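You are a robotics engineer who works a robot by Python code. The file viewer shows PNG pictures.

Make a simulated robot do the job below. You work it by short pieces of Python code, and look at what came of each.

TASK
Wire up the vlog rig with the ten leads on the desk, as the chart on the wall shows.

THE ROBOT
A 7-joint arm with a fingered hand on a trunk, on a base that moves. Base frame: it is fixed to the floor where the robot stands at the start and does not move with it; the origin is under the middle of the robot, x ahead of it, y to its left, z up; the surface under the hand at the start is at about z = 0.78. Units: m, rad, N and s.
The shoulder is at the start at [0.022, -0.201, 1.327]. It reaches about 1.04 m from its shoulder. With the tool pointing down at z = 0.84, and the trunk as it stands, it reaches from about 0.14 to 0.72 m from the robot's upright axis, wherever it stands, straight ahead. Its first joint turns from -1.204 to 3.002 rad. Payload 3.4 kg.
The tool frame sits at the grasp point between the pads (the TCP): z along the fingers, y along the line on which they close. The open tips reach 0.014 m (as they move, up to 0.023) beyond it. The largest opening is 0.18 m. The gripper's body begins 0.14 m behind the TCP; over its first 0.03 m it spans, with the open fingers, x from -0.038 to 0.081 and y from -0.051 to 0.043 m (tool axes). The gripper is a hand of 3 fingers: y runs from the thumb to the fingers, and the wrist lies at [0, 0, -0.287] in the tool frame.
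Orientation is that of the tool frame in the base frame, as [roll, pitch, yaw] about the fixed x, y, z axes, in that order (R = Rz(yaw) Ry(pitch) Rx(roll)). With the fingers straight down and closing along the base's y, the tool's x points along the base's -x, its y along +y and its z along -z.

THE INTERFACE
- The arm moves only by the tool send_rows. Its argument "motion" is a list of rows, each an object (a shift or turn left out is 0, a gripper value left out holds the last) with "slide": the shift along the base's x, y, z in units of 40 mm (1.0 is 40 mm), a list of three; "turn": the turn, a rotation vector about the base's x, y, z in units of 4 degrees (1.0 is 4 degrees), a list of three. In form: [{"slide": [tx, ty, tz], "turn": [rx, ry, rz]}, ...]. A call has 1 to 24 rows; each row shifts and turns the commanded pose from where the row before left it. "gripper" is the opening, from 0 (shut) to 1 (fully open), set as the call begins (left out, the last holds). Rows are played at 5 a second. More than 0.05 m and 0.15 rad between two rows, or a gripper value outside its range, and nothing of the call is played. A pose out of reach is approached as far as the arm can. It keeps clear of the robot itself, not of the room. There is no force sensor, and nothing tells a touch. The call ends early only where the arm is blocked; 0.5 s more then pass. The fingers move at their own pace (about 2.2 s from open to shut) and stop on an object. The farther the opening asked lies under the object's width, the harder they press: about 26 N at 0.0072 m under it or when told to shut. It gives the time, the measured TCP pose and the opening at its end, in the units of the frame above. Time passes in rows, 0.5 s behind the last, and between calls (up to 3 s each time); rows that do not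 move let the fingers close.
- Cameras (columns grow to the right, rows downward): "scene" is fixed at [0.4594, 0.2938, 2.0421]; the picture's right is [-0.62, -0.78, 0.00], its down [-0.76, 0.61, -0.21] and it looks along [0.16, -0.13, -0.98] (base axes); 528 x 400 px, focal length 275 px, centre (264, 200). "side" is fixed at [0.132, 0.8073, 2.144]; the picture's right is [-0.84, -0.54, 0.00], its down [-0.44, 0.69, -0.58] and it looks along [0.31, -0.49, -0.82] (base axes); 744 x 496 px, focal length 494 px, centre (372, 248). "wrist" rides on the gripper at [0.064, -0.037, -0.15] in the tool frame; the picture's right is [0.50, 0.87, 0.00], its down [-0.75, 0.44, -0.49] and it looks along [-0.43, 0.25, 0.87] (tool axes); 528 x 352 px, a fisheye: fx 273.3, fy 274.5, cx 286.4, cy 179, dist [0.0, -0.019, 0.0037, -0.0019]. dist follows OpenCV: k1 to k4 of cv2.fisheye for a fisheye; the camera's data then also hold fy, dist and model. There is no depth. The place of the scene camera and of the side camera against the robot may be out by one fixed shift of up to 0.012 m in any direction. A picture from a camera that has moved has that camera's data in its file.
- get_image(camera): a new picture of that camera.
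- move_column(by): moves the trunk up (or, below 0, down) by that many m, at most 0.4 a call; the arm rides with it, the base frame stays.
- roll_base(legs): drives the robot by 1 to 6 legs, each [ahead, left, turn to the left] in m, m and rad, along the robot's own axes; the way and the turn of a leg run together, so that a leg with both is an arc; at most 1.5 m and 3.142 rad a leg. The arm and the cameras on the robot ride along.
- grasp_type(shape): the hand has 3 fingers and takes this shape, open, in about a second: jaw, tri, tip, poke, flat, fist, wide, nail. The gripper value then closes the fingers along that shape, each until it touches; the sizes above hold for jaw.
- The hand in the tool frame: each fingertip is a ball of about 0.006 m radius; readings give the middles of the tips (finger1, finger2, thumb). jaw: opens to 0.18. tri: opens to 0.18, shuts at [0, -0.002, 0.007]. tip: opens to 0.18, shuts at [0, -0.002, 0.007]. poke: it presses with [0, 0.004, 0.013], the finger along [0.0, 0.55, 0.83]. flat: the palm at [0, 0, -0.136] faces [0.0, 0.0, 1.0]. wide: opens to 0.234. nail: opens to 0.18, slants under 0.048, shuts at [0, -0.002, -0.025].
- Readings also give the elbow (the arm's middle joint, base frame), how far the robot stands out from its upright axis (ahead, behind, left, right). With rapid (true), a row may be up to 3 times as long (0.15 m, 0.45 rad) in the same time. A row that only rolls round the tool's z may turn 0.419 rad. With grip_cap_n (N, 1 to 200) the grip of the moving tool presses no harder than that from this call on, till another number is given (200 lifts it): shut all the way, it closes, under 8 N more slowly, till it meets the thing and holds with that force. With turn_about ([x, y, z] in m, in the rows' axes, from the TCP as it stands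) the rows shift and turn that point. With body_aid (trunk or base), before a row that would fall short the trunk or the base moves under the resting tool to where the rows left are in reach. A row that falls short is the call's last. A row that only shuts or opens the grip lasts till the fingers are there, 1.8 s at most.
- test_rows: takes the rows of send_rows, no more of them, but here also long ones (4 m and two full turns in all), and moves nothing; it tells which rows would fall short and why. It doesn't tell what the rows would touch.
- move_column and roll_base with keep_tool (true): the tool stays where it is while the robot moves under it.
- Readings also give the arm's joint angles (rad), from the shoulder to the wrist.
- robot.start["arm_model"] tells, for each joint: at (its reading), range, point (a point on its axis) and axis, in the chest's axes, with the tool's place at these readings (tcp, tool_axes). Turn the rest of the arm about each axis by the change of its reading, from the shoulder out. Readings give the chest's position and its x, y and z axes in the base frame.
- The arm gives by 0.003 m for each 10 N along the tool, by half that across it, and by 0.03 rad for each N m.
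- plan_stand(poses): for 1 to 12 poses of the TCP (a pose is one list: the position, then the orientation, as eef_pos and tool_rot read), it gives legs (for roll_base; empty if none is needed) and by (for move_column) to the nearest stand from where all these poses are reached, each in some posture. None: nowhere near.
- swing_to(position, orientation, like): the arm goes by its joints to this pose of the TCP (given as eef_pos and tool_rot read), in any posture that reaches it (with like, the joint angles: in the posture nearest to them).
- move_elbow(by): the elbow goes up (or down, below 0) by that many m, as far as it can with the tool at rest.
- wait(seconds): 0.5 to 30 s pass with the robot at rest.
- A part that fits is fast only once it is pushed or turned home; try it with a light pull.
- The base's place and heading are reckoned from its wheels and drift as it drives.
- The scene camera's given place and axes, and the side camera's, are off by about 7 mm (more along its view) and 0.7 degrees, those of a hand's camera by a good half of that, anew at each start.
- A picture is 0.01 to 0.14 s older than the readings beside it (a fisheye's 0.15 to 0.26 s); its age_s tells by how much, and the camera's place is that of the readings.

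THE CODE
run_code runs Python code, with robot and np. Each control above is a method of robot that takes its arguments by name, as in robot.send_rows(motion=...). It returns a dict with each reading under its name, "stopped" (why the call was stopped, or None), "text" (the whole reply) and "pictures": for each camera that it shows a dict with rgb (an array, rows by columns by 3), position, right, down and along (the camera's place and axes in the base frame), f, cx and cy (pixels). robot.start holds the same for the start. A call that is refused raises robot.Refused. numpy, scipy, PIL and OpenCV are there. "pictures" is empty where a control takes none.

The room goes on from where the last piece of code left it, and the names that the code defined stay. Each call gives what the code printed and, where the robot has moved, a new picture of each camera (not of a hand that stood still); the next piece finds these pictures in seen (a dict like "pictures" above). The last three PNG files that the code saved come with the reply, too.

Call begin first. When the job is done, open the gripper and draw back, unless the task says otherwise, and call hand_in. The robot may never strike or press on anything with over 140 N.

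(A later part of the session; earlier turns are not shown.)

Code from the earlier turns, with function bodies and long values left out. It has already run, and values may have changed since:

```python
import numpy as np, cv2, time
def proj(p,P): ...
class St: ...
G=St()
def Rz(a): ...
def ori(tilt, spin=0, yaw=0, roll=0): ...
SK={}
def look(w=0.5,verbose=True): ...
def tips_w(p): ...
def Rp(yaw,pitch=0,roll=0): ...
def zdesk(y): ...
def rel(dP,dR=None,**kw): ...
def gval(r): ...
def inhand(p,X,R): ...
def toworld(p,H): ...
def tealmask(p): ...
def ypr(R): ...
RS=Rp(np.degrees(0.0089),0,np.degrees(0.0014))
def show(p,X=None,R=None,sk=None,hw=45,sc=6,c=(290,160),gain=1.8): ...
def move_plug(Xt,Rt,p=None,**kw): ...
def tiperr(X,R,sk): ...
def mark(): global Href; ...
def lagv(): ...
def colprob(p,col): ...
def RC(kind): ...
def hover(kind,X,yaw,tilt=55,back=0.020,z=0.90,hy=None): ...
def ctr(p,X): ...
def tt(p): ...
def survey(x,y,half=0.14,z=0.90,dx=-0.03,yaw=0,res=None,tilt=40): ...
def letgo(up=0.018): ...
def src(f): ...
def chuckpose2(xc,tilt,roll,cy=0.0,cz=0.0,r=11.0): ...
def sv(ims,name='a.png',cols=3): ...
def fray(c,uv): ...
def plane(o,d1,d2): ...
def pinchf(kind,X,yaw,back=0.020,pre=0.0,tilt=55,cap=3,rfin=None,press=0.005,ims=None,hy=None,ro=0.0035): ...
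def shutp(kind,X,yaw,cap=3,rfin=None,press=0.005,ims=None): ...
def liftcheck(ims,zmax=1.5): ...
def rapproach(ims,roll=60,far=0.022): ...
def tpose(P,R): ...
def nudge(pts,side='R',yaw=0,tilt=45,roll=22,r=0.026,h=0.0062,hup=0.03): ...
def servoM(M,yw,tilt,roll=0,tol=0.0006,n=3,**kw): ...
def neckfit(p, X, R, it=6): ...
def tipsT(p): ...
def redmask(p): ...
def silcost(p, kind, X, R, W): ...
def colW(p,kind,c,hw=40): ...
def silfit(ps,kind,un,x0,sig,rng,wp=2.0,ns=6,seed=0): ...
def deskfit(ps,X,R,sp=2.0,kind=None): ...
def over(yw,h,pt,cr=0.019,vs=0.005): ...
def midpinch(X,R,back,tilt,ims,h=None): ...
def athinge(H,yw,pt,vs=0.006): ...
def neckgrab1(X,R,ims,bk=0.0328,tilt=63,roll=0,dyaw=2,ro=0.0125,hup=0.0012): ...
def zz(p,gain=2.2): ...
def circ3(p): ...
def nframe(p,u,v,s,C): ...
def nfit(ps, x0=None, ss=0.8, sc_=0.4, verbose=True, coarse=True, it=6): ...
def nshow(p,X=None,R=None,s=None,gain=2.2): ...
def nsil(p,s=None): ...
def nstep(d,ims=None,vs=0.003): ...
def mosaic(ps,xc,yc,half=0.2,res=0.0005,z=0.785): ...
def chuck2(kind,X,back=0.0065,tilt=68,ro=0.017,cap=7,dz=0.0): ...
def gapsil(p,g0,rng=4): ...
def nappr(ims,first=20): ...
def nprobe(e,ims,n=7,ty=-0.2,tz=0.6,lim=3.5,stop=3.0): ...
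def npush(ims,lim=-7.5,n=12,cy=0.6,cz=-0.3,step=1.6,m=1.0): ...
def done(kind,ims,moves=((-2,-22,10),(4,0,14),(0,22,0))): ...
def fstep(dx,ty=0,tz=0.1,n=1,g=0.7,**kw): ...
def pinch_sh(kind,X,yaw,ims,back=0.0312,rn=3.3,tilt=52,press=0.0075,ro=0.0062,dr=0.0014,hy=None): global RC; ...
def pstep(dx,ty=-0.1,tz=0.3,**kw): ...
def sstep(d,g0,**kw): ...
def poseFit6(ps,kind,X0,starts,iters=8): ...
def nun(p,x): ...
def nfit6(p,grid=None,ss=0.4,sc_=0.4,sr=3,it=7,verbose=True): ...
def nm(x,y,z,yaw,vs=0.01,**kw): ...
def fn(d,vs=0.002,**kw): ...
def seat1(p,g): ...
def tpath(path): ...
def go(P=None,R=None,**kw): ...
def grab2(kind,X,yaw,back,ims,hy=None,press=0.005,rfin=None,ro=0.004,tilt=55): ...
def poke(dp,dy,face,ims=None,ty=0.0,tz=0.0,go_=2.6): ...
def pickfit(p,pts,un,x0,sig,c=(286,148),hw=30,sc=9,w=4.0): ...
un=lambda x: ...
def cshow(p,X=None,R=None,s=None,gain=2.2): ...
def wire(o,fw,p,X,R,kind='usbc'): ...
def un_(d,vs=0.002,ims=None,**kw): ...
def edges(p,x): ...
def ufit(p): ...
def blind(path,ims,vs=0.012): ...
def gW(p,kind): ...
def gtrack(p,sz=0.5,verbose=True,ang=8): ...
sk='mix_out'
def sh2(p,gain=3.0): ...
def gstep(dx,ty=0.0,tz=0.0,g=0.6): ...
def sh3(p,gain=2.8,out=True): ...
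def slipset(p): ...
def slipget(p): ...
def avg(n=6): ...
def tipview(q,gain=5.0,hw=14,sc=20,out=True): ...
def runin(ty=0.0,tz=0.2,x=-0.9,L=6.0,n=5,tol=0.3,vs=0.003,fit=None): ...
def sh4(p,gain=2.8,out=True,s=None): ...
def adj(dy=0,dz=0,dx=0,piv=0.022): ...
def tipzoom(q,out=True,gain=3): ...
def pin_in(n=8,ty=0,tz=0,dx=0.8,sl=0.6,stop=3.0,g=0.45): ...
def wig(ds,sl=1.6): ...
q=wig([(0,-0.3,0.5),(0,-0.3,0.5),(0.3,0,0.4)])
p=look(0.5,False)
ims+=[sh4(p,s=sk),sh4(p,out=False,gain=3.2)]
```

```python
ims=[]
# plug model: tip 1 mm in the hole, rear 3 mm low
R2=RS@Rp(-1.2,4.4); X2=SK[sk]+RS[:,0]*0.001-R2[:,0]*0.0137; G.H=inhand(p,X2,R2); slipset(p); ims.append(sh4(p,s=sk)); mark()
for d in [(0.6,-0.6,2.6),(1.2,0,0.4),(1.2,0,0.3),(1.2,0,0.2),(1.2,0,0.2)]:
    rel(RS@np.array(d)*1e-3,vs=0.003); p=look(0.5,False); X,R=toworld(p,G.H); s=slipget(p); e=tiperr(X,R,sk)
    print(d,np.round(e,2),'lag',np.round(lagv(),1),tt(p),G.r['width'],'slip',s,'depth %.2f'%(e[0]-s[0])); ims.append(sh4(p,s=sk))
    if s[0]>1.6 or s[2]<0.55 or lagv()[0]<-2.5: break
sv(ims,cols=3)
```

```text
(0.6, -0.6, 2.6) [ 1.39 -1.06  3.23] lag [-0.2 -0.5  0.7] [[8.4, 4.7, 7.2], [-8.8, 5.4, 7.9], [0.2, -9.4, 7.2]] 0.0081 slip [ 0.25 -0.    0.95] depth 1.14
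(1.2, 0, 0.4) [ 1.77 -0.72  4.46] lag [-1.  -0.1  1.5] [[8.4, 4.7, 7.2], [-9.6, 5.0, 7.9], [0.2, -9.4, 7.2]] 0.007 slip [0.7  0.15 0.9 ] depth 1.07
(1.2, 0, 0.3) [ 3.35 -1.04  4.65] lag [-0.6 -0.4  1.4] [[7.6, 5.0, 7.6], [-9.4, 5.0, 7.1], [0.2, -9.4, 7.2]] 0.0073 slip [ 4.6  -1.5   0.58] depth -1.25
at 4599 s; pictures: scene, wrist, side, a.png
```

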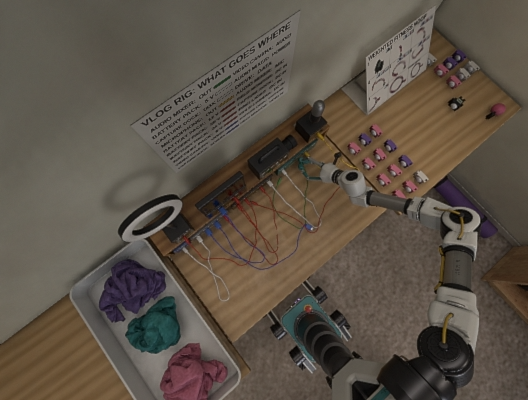

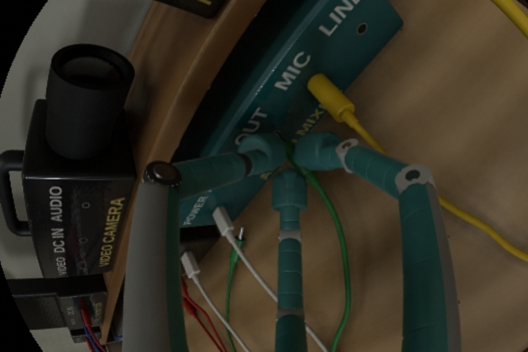

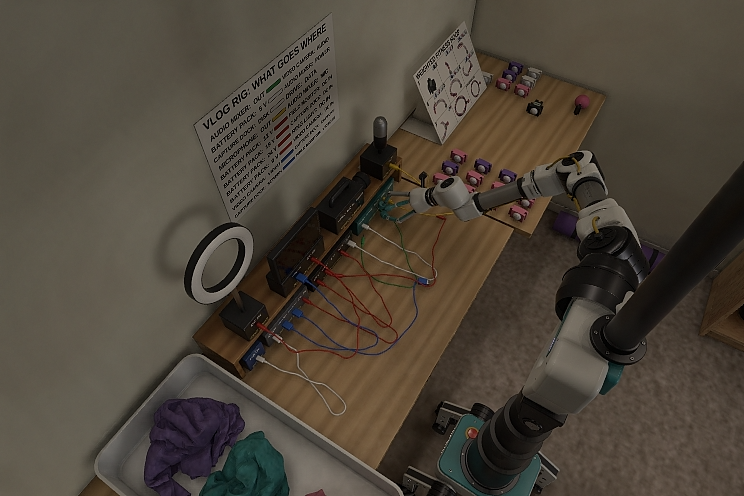

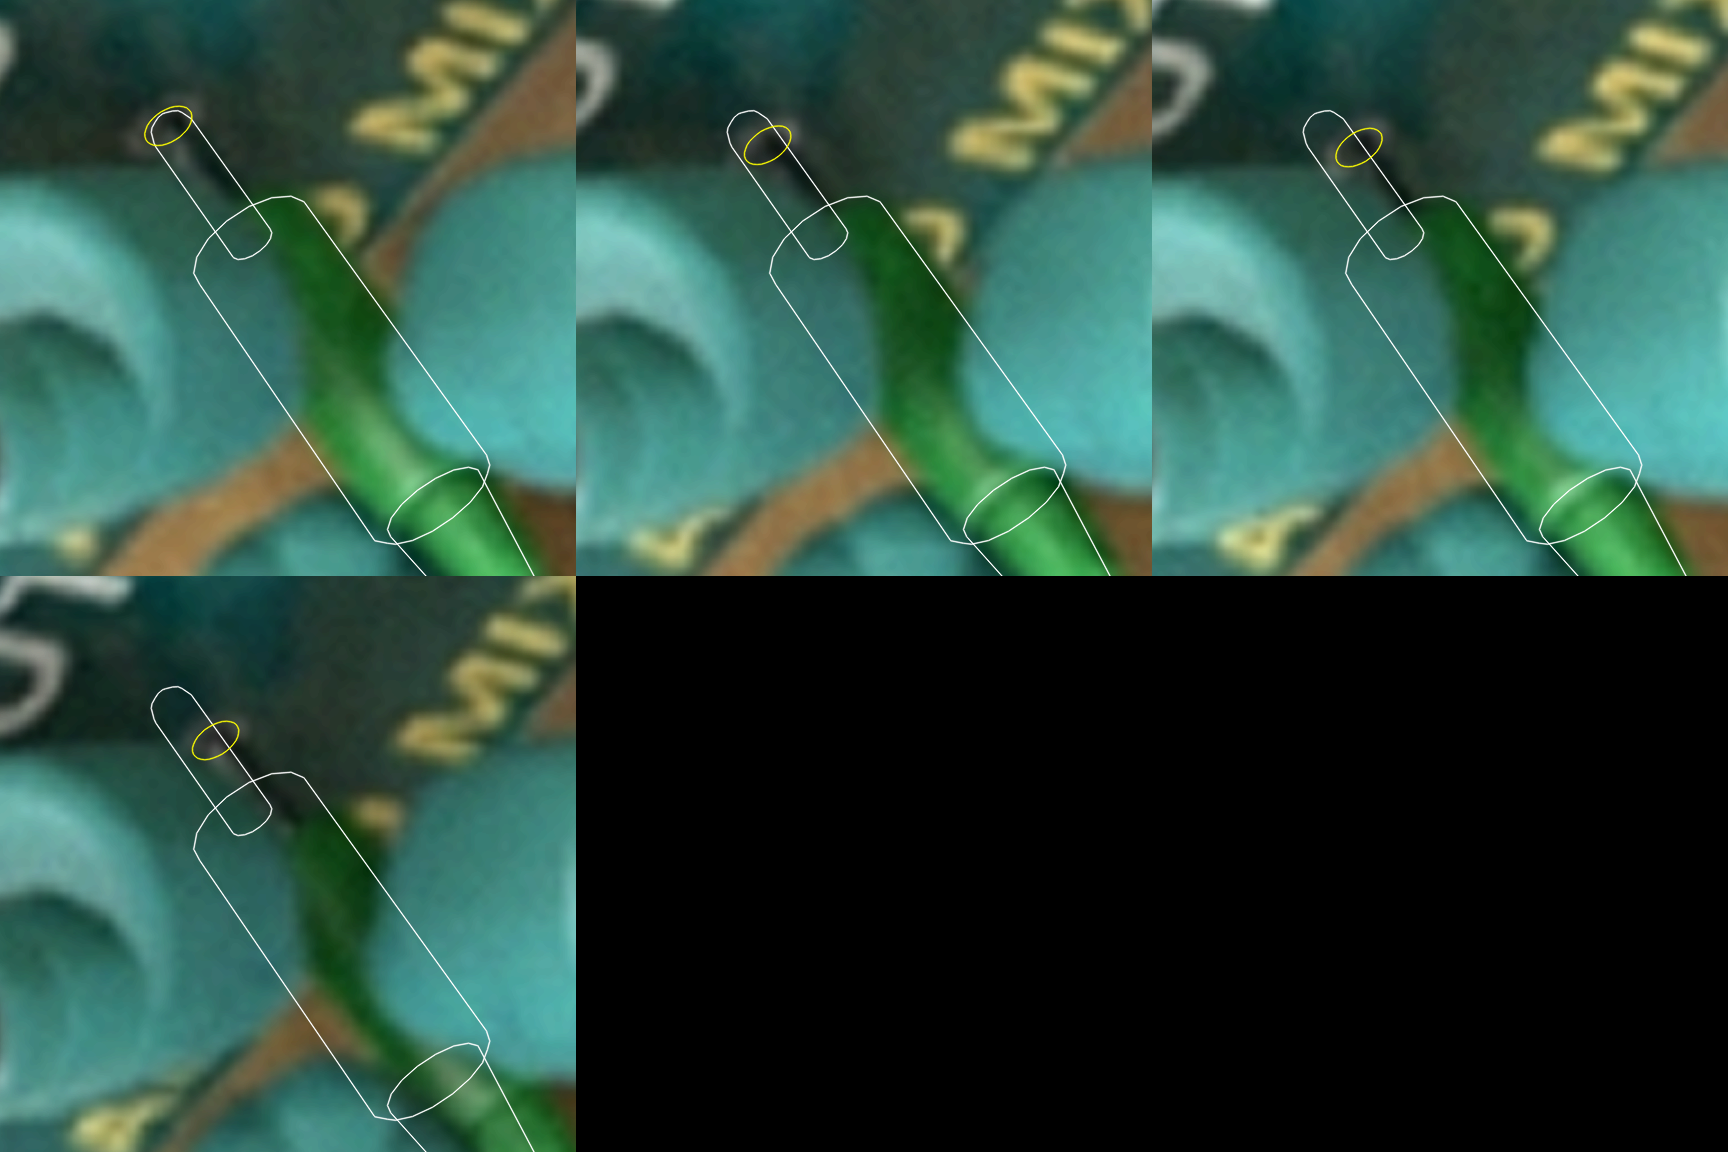

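```python
ims=[]; p=look(0,False); ims.append(sh4(p,s=sk,out=False))
rel([-0.003,0,-0.006],vs=0.006); p=look(0,False); ims.append(sh4(p,s=sk,out=False))
h=tips_w(p)[:2,2].mean()-zdesk(-0.137); print(h)
rel([-0.004,0,0.0095-h],vs=0.008); p=look(0.5,False); ims.append(sh4(p,s=sk,out=False)); print(tt(p),tips_w(p)[:,2])
p=letgo(); ims.append(sh4(p,s=sk,out=False)); sv(ims,cols=2)
```

```text
0.03268706208480865
[[7.2, 2.6, 6.3], [-9.2, 5.4, 7.7], [0.2, -9.4, 7.2]] [0.7938 0.7907 0.8024]
at 4605 s; pictures: scene, wrist, side, a.png
```

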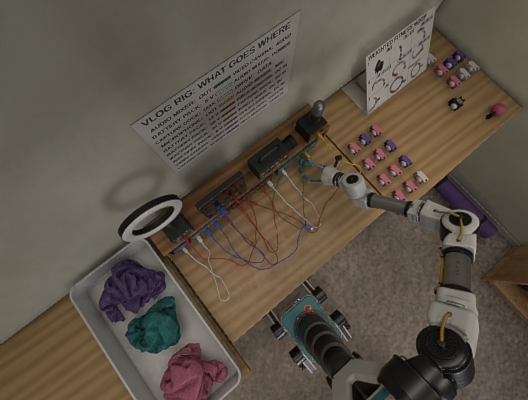

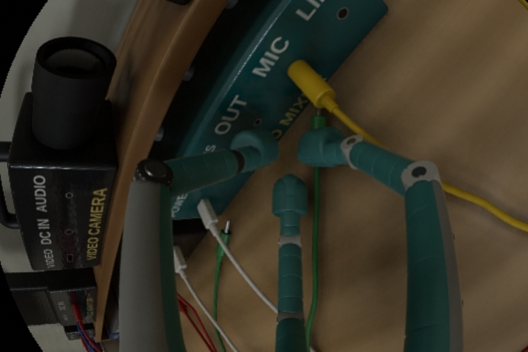

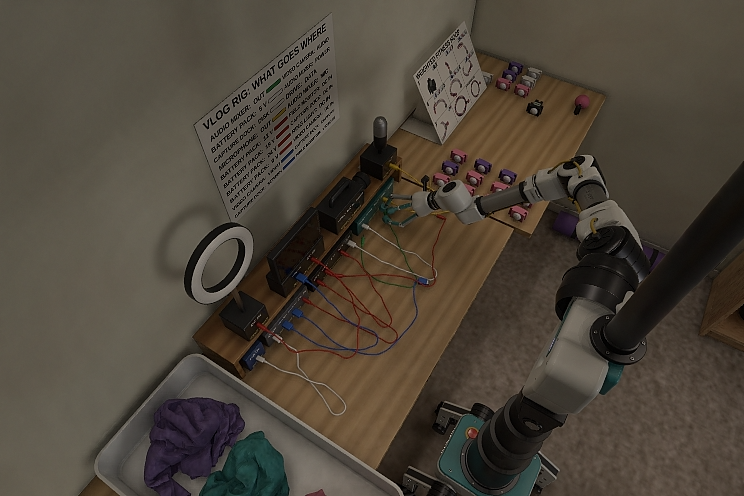

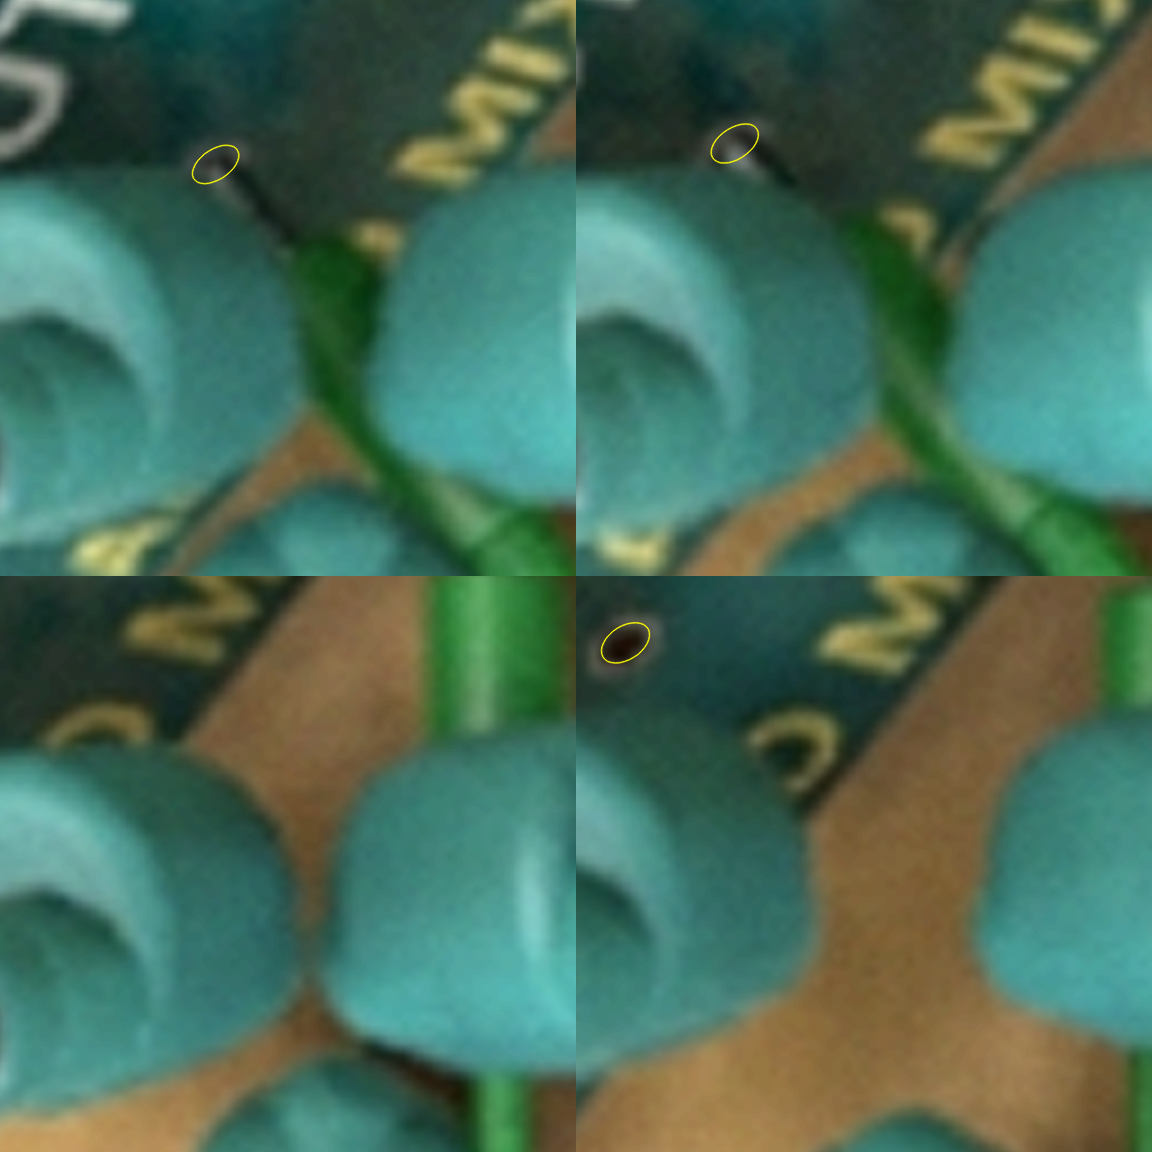

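```python
rel([-0.03,0,0.03],vs=0.015,gripper=gval(0.03),grip_cap_n=200); look(0.5,False)
o1=survey(0.61,-0.09,half=0.13,z=0.89); pA=G.p
o2=survey(0.61,-0.09,half=0.13,z=0.87,dx=-0.05,yaw=-35,tilt=60); pB=G.p
sv([o1,o2],cols=2)
```

```text
nlm 23 elbow [0.1264, -0.2692, 1.2552]
nlm 30 elbow [0.1806, -0.2081, 1.1483]
at 4612 s; pictures: scene, wrist, side, a.png
```

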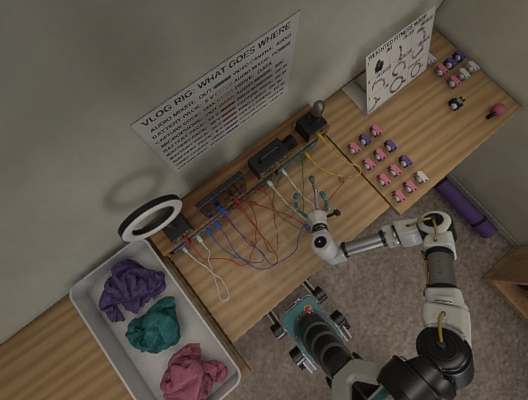

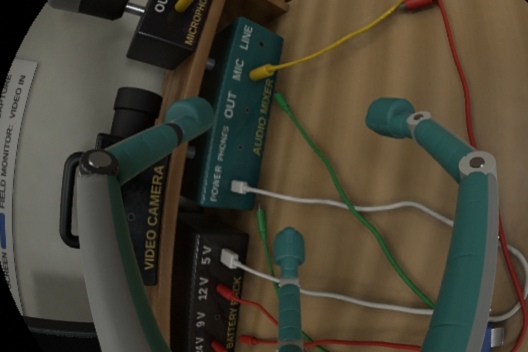

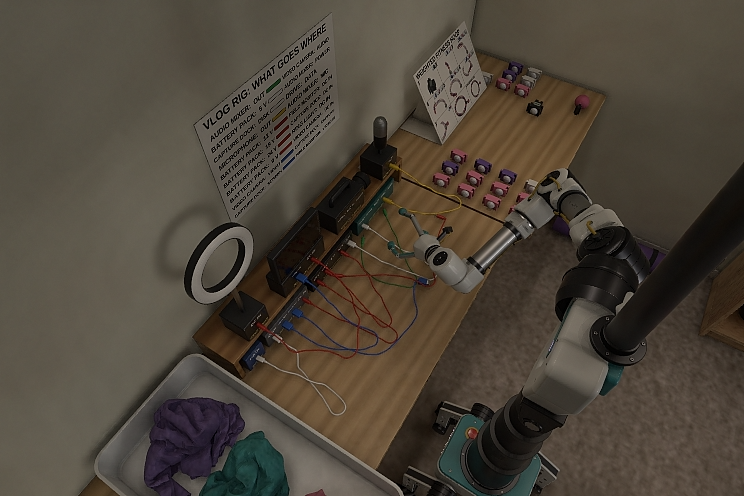

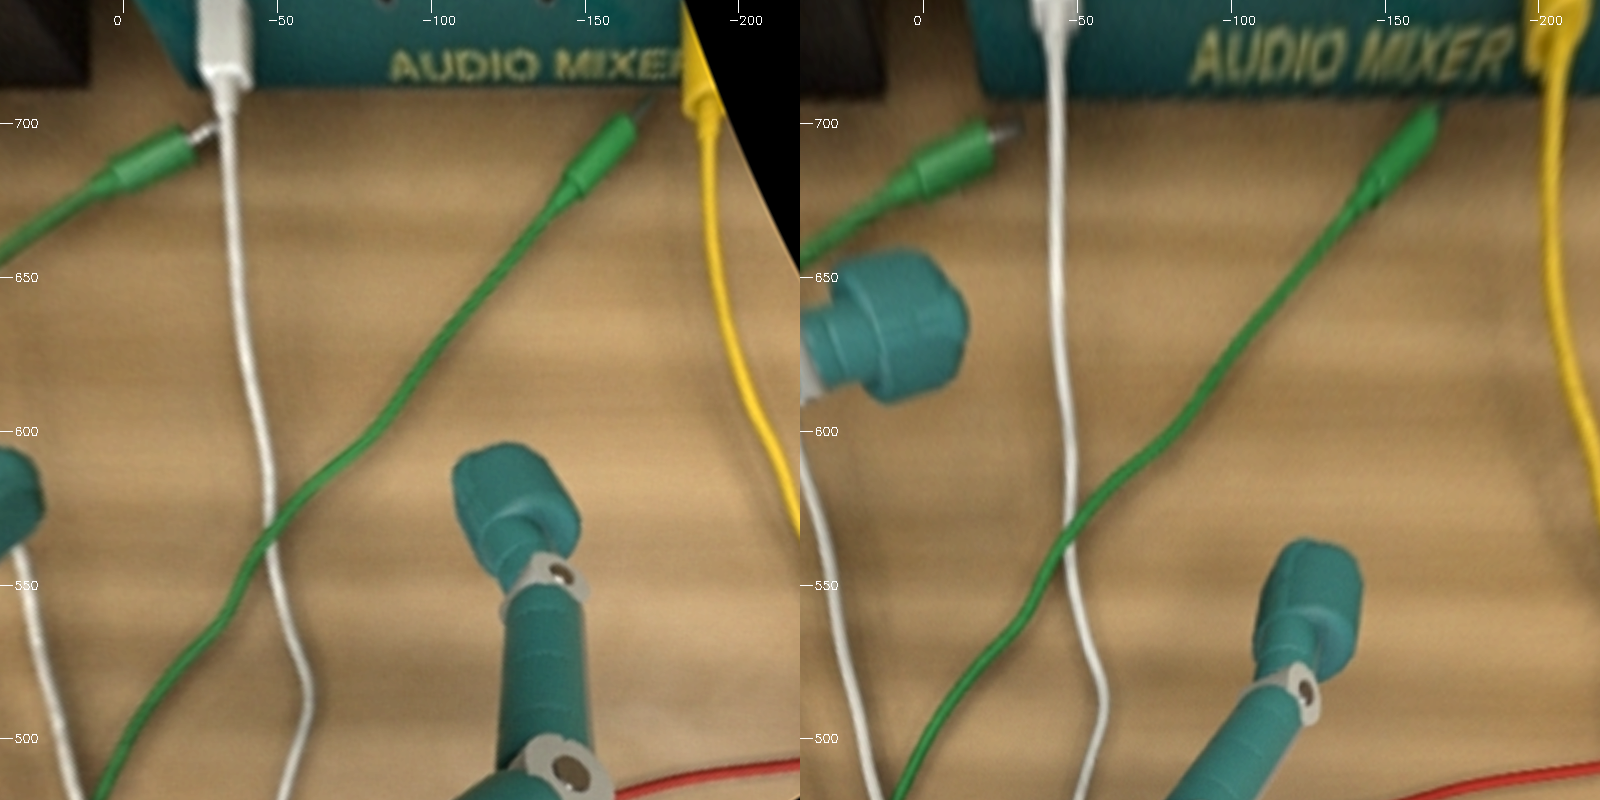

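```python
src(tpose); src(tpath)
o1=survey(0.53,-0.20,half=0.09,z=0.88,dx=-0.02,yaw=-10); pA=G.p
o2=survey(0.53,-0.20,half=0.09,z=0.87,dx=-0.02,yaw=-65,tilt=50); pB=G.p; print(G.r['joint angles'])
for yw in (-60,-75):
  for tl in (47,68): print(yw,tl,tpose(np.array([0.51,-0.21,0.80]),ori(tl,90,yw)))
sv([o1,o2],cols=2)
```

```text
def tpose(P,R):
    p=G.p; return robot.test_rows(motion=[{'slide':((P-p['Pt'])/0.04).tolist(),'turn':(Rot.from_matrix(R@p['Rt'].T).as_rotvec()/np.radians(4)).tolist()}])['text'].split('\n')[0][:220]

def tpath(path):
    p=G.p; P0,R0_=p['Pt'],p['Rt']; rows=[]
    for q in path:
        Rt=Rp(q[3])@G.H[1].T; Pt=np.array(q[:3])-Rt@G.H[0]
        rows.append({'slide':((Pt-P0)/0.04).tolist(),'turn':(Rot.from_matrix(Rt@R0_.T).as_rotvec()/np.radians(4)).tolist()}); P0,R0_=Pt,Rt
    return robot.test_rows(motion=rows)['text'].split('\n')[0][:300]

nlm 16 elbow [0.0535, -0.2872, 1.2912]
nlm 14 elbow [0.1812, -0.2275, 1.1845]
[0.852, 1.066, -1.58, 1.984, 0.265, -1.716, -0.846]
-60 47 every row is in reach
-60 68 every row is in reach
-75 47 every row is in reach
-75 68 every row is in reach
at 4619 s; pictures: scene, wrist, side, a.png
```

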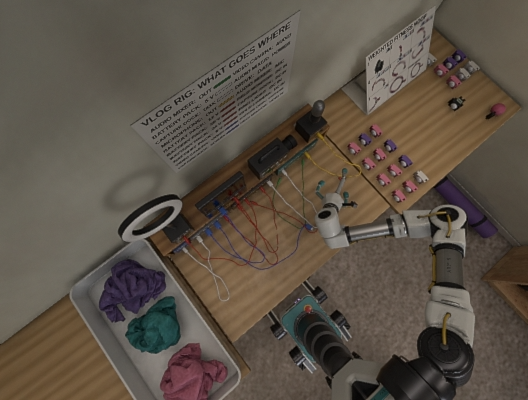

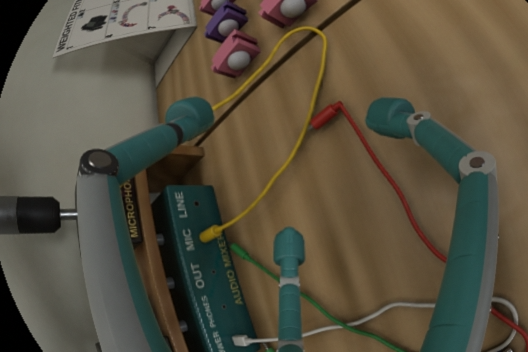

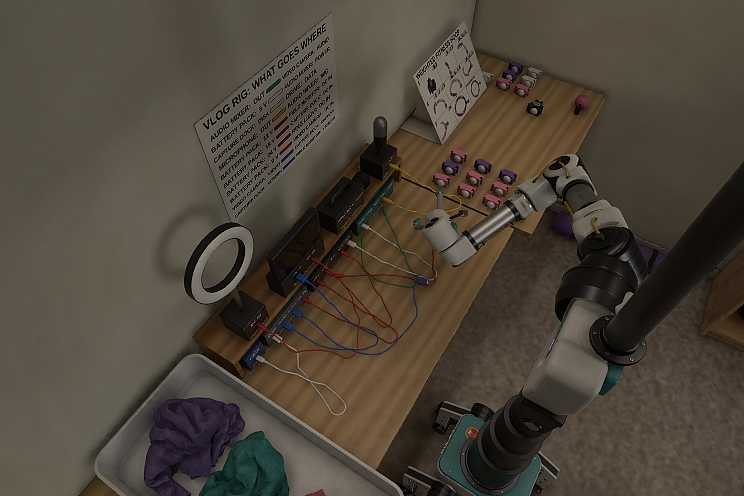

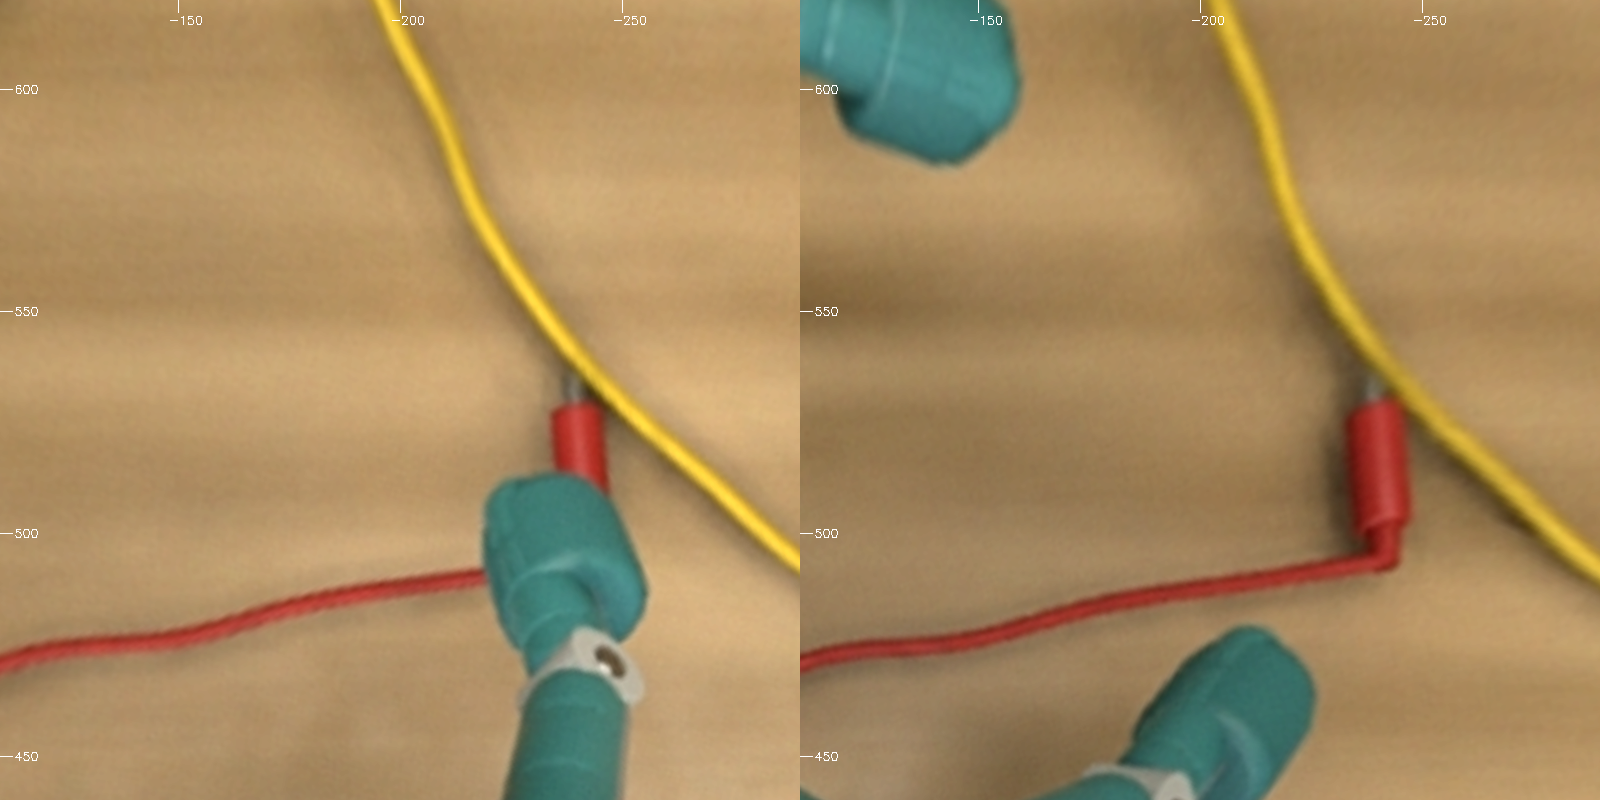

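```python
def cordtri(ps,x,y,col,yaw,half=0.02):
    # height of a cord that runs along heading yaw near (x,y), from several views
    a=Rz(yaw); s=np.arange(-half,half,0.0003); res=[]
    Ss=[]
    for p in ps:
        S=colprob(p,col); S[tealmask(p)>0]=-1; Ss.append(S.astype(np.float32))
    for z in np.arange(0.781,0.82,0.001):
        o=[]
        for p,S in zip(ps,Ss):
            u=proj(p,np.array([[x,y,z]])+s[:,None]*a[:,1]).astype(np.float32); w=np.maximum(cv2.remap(S,u[None,:,0],u[None,:,1],cv2.INTER_LINEAR)[0],0); o.append((w@s)/w.sum() if w.sum()>0 else np.nan)
        if np.isfinite(o).all(): res.append((np.ptp(o),z,np.mean(o)))
    d,z,o=min(res); q=np.array([x,y,z])+a[:,1]*o; print('cord',np.round(q*1e3,1),'h %.1f'%((z-zdesk(y))*1e3),'mis %.2f'%(d*1e3)); return q
for x,y,yw in [(0.61,-0.2,15),(0.585,-0.208,22),(0.565,-0.22,33),(0.55,-0.23,38),(0.51,-0.268,45)]: cordtri([pA,pB],x,y,'yellow',yw)
ims=[]
X,yaw=hover('aux',[0.700,-0.164],-42,tilt=46,back=0.019,hy=-40); p=G.p
ims.append(show(p,X,Rp(yaw),gain=2.2))
st,p,X,R=grab2('aux',X,yaw,0.018,ims,hy=yaw+3,press=0.006,tilt=46)
sv(ims,cols=2)
```

```text
cord [ 609.6 -198.5  800. ] h 19.1 mis 0.20
cord [ 586.2 -211.   795. ] h 14.1 mis 0.14
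cord [ 565.2 -220.3  791. ] h 10.1 mis 0.12
cord [ 550.6 -230.7  788. ] h 7.1 mis 0.08
cord [ 512.3 -270.3  784. ] h 3.2 mis 0.07
found [ 699.4 -163.1  785.6] -42.3 cost 0.10 nlm 11
down [[-18.5, -13.1, 3.8], [-19.6, 13.1, 2.6], [-3.7, 0.5, 19.7]]
shut 0.0096 [[-14.6, -9.0, 0.9], [-15.1, 10.5, 1.0], [-7.6, -0.0, 10.0]] [-2.23  0.71  0.  ] 3.3 lag [-0.9  0.1  0.6]
h 12.7 [-41.3   5.2   0. ] [[-15.6, -8.8, -0.6], [-16.5, 10.3, -1.4], [-8.9, 0.4, 8.5]] [[9.1, 3.2, 7.2], [-10.1, 4.0, 7.6], [0.1, -8.2, 5.9]] 0.0095 STEADY col 1.0
at 4634 s; pictures: scene, wrist, side, a.png
```

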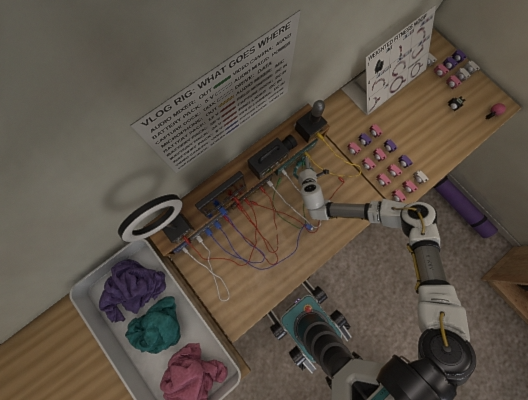

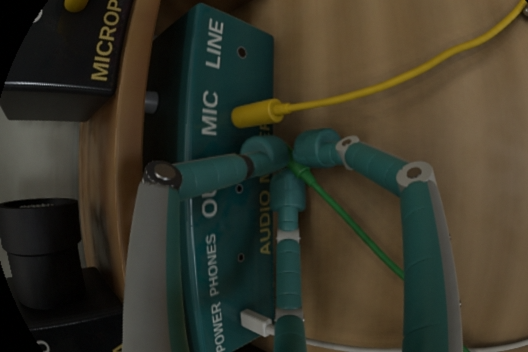

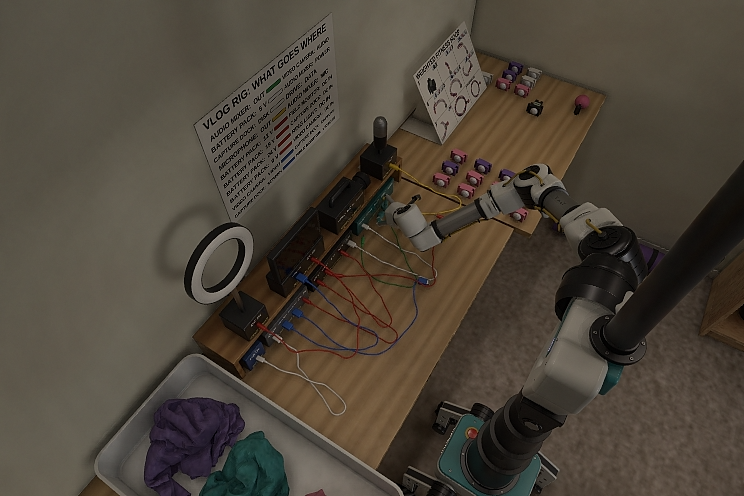

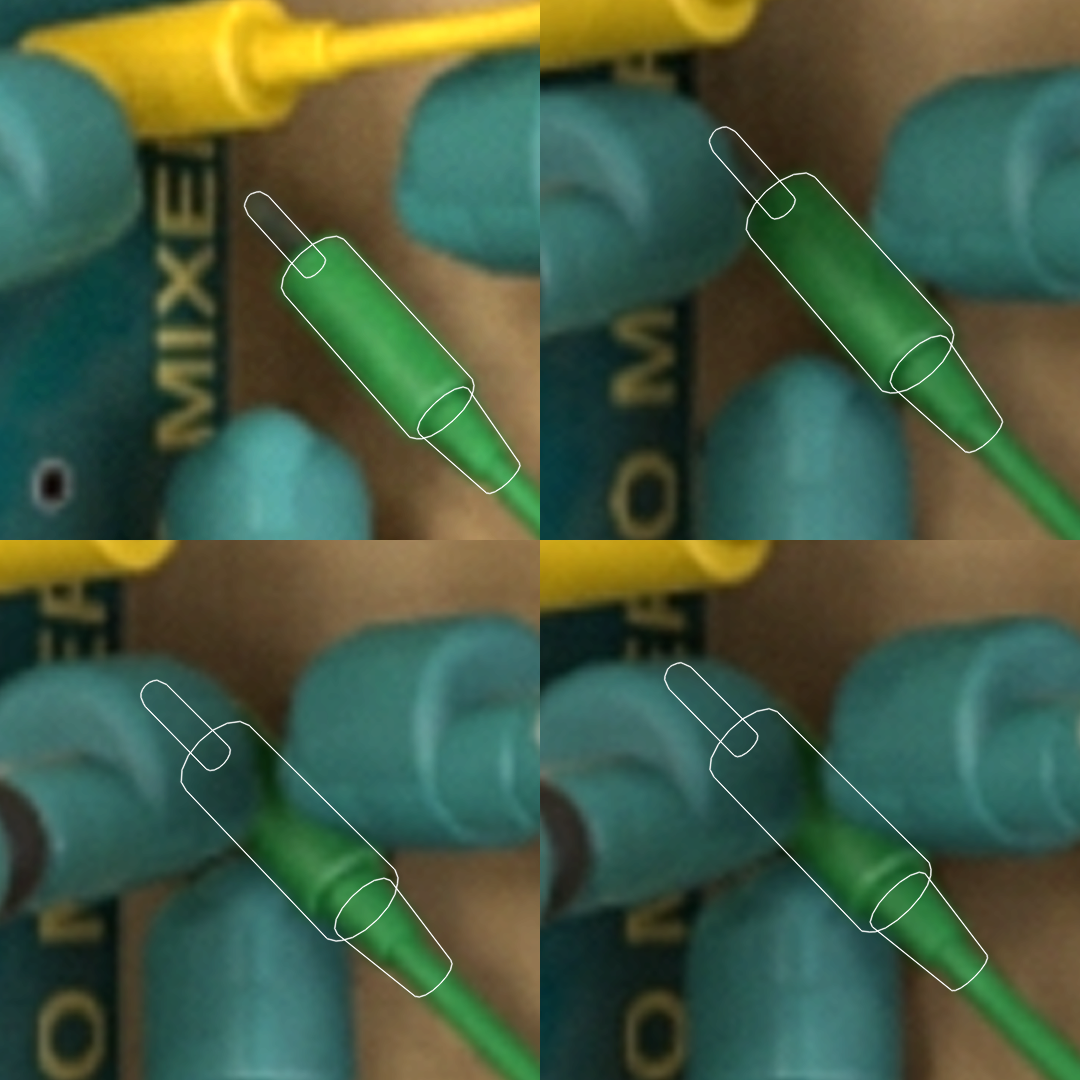

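```python
ims=[]; p=G.p; X,R=toworld(p,G.H); a=ypr(R); C=X-R[:,0]*0.016; C[2]-=0.0012; R2=Rp(a[0],0); G.H=inhand(p,C+R2[:,0]*0.0172,R2); ims.append(show(p,*toworld(p,G.H),gain=2.2))
r=blind([(0.672,-0.150,0.793,-45),(0.62,-0.172,0.796,-55),(0.575,-0.197,0.804,-62),(0.5656,-0.245,0.801,-62)],ims,vs=0.01)
p=G.p; X,R=toworld(p,G.H); ims.append(show(p,X,R,hw=90,sc=3,gain=2.2)); print(G.r['joint angles'],p['nlm'],p['sd'])
sv(ims,cols=3)
```

```text
[ 670. -148.  793.] [[9.1, 3.2, 7.2], [-10.1, 4.0, 7.6], [0.1, -8.2, 5.9]] 0.0095 col 1.00
[ 621. -172.  796.] [[9.2, 3.0, 6.8], [-10.1, 4.0, 7.6], [0.1, -8.2, 5.9]] 0.0095 col 1.00
[ 575. -199.  802.] [[9.2, 3.0, 6.8], [-10.1, 4.0, 7.6], [0.1, -8.2, 5.9]] 0.0095 col 1.00
[ 566. -243.  800.] [[9.2, 3.0, 6.8], [-10.1, 4.0, 7.6], [0.1, -8.2, 5.9]] 0.0095 col 1.00
[0.798, 1.044, -1.534, 1.716, 0.251, -1.384, -0.976] 8 [0.1537 0.2417 0.2503]
at 4642 s; pictures: scene, wrist, side, a.png
```

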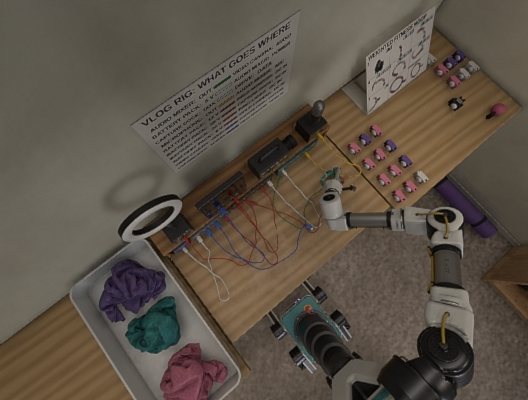

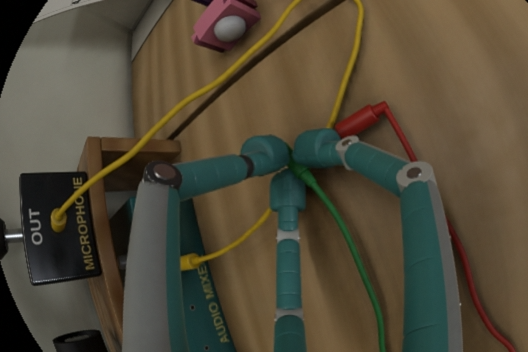

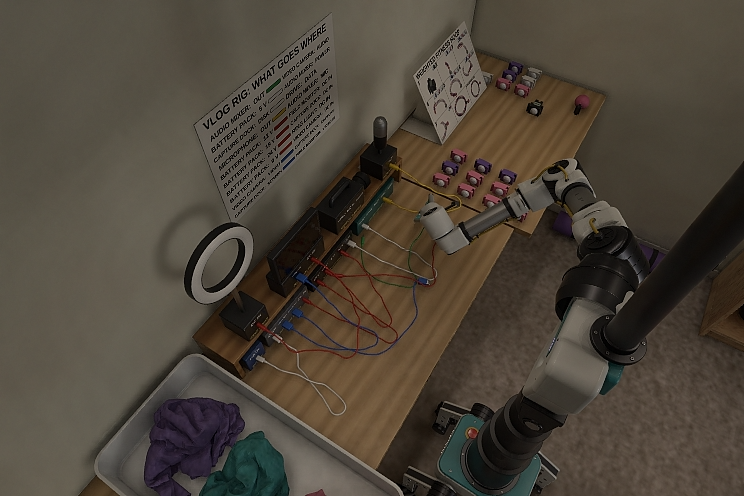

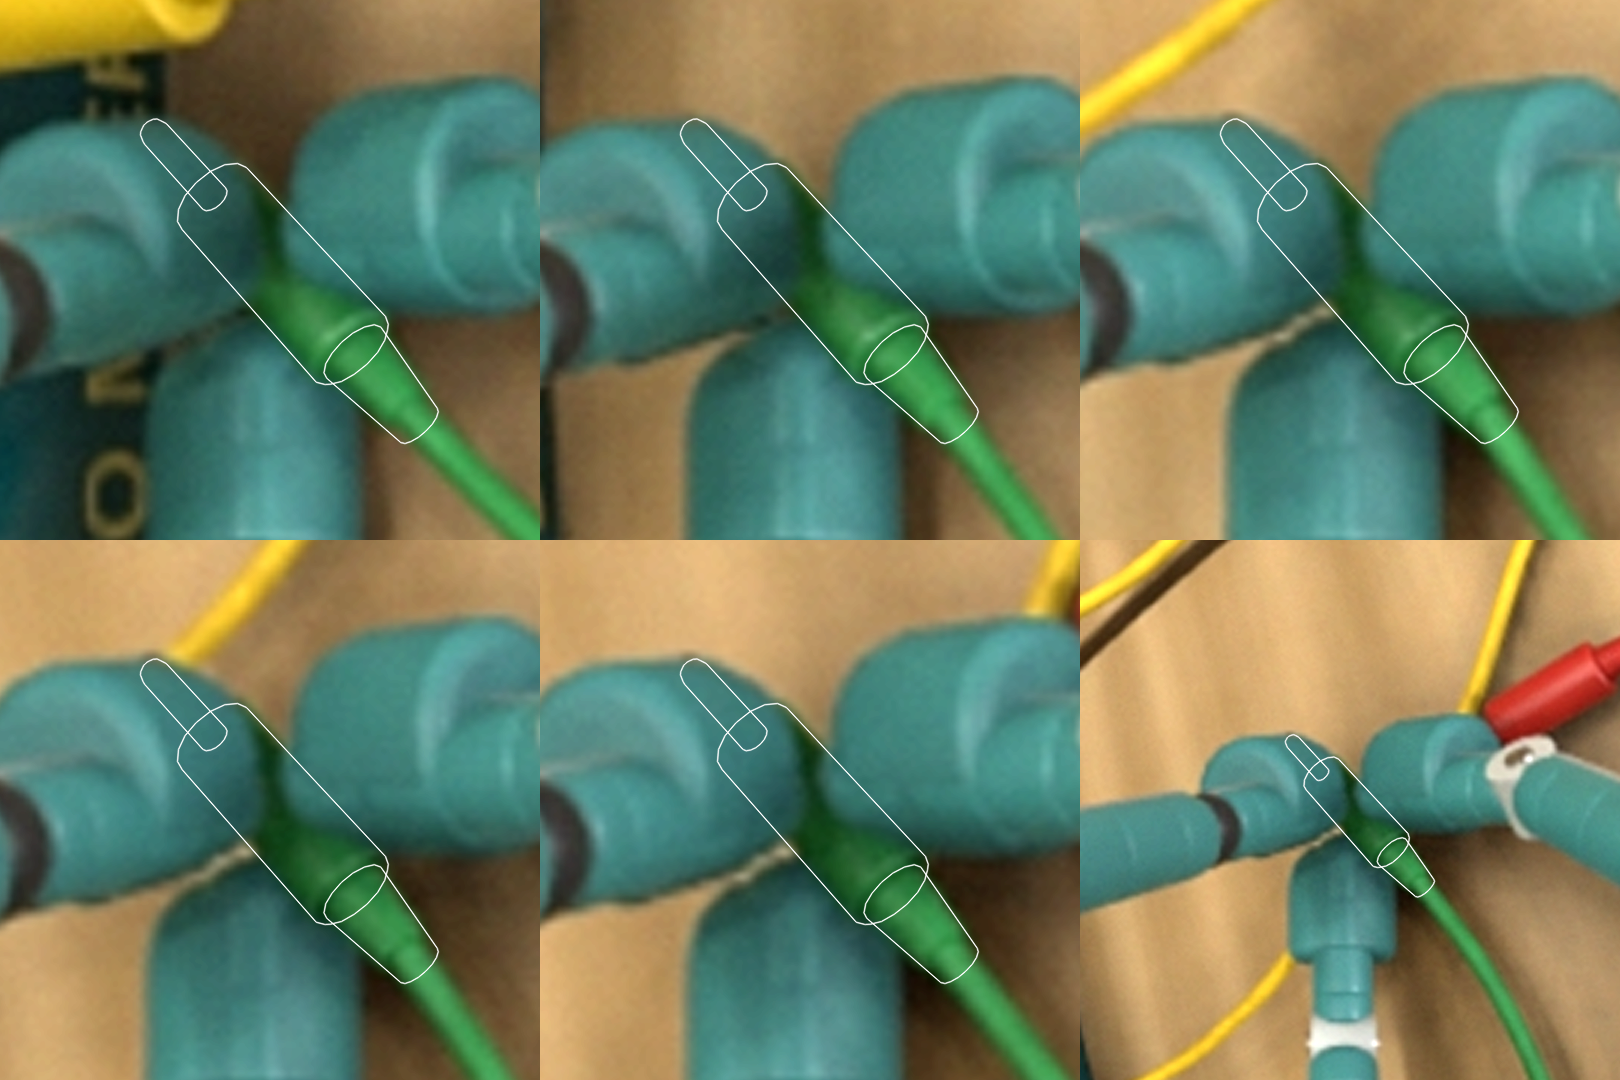

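```python
ims=[]
for x,y,yw in [(0.61,-0.2,15),(0.585,-0.208,22),(0.51,-0.268,45)]: cordtri([pA,pB,G.p],x,y,'yellow',yw) if x!=0.585 else None
def mvs(X,R,n=2,vs=0.004):
    for k in range(n):
        move_plug(np.array(X),R,vs=vs,vr=0.05); p=look(0.5,False); X1,R1=toworld(p,G.H); print(np.round(X1*1e3,1),np.round(ypr(R1),1),tt(p))
        if np.linalg.norm(X1-X)<0.0007: break
    return p
zd=zdesk(-0.23)
p=mvs([0.5623,-0.2468,0.798],Rp(-72,-4),2); ims.append(show(p,*toworld(p,G.H),hw=90,sc=3,gain=2.2))
p=mvs([0.5623,-0.2468,zd+0.0078],Rp(-72,-6),2); ims.append(show(p,*toworld(p,G.H),hw=90,sc=3,gain=2.2)); Xl,Rl=toworld(p,G.H)
rel([0,0,0],gripper=gval(RC('aux')+0.004),hold=3,grip_cap_n=3); p=look(0.5,False); ims.append(show(p,Xl,Rl,gain=2.2))
rel([0,0,0.016],vs=0.005,gripper=gval(0.019),grip_cap_n=200); p=look(0.5,False); ims.append(show(p,Xl,Rl,gain=2.2)); pP1=p
sv(ims,cols=2)
```

```text
cord [ 609.6 -198.4  800. ] h 19.1 mis 0.20
cord [ 512.2 -270.2  784. ] h 3.2 mis 0.20
[ 562.2 -248.   797.8] [-72.1  -3.9   0. ] [[9.2, 3.0, 6.8], [-10.1, 4.0, 7.6], [0.1, -8.2, 5.9]]
[ 561.9 -247.2  798.2] [-72.2  -3.9  -0. ] [[9.2, 3.0, 6.8], [-10.1, 4.0, 7.6], [0.1, -8.2, 5.9]]
[ 562.4 -246.   790. ] [-71.8  -5.9  -0. ] [[9.9, 5.3, 7.8], [-11.6, 4.9, 8.2], [0.4, -9.7, 7.1]]
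[ 561.4 -246.7  788.3] [-71.7  -5.8  -0. ] [[9.2, 5.0, 8.2], [-9.3, 5.5, 8.8], [0.4, -9.7, 7.1]]
at 4653 s; pictures: scene, wrist, side, a.png
```

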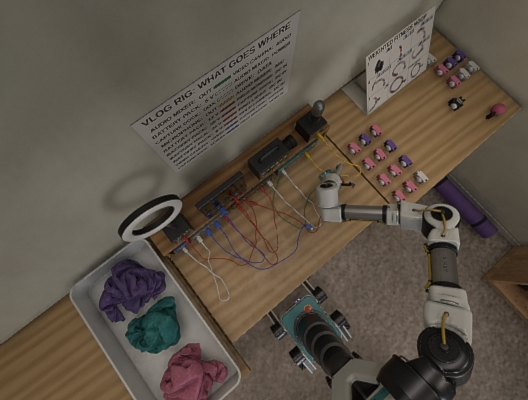

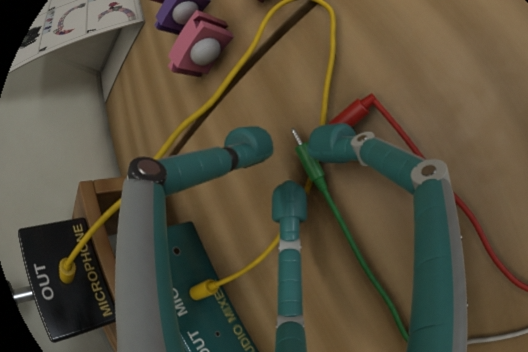

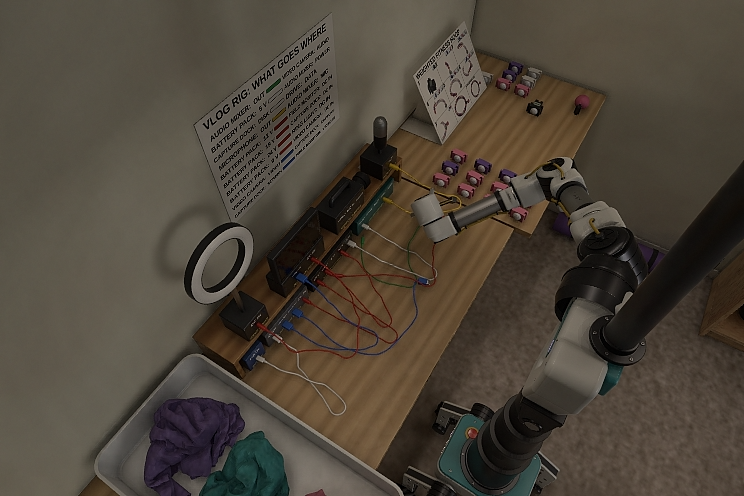

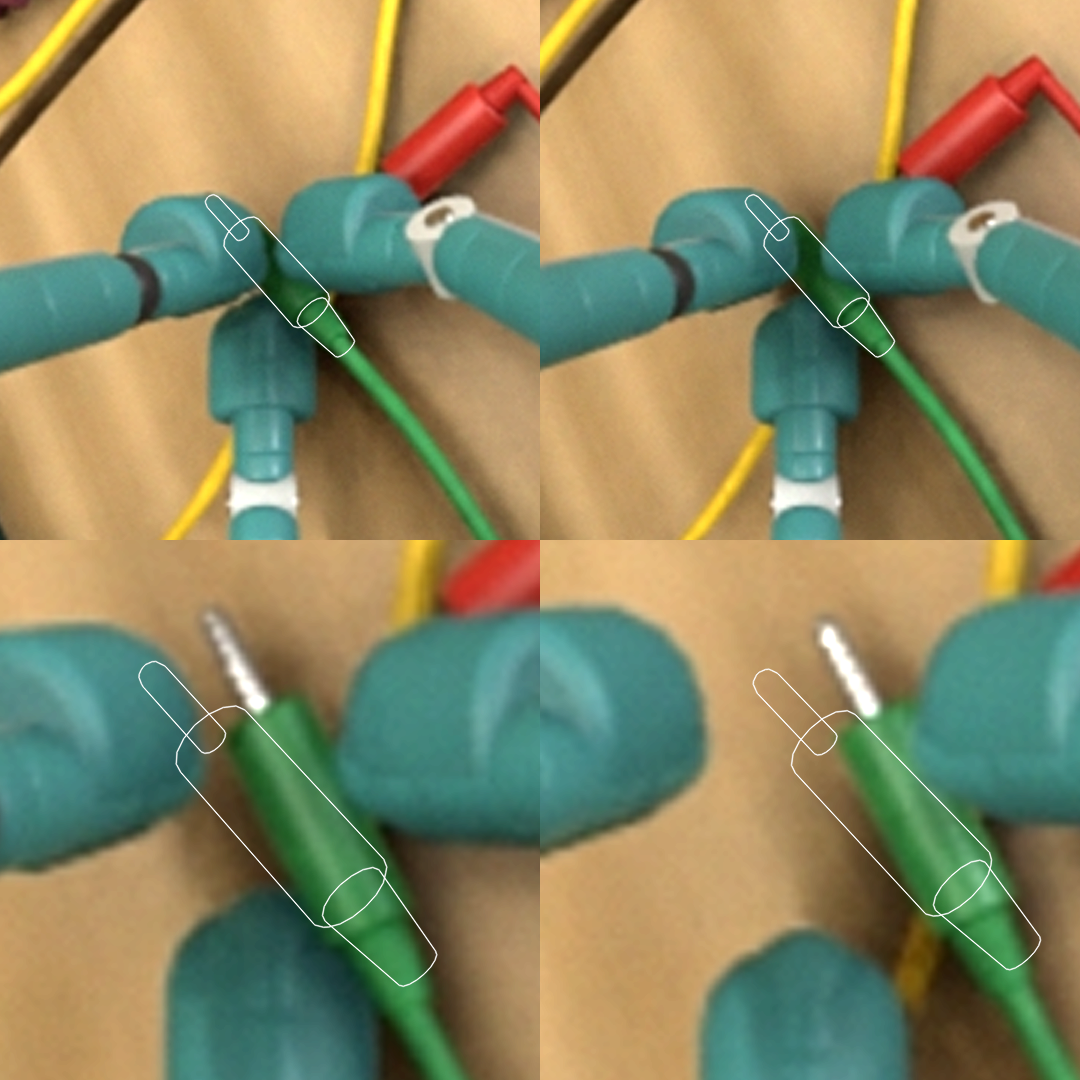

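```python
ims=[]; zd=zdesk(-0.23); N0=np.array([0.553,-0.217,zd+0.012])
ps=[pP1]
for yw,tl,up,bk in [(-50,50,0.028,0.004),(-78,66,0.018,0.010)]:
    Rc=ori(tl,90,yw); M=N0+[0,0,up]-Rz(yw)[:,0]*bk; p=G.p; rel(M-Rc@[0,0,0.007]-p['Pt'],Rc@p['Rt'].T,vs=0.01,vr=0.06,gripper=gval(0.026)); ps.append(avg(3)); print(G.p['nlm'],np.round(G.p['sd'],2))
X0=np.array([0.559,-0.2465,zd+0.005])
X,R=poseFit6(ps,'aux',X0,[(dx,dy,dz,yw,pt) for dx in(-2,0,2) for dy in (-2,0,2) for dz in (0,2) for yw in(-84,-78) for pt in(-12,-18)])
for q in ps: ims.append(show(q,X,R,c=ctr(q,X-R[:,0]*0.012),hw=36,sc=8,gain=2.2))
N=X-R[:,0]*0.0303; print('neck',np.round(N*1e3,1),'h',(N[2]-zd)*1e3); sv(ims,cols=3)
```

```text
14 [0.14 0.24 0.24]
9 [0.17 0.25 0.24]
front [ 560.  -245.2  787.8] h 7.0 ypr [-87.1  -7.3 -10.4] dl -0.18 cost 0.36
neck [ 558.5 -215.2  791.7] h 10.84098698335434
at 4658 s; pictures: scene, wrist, side, a.png
```

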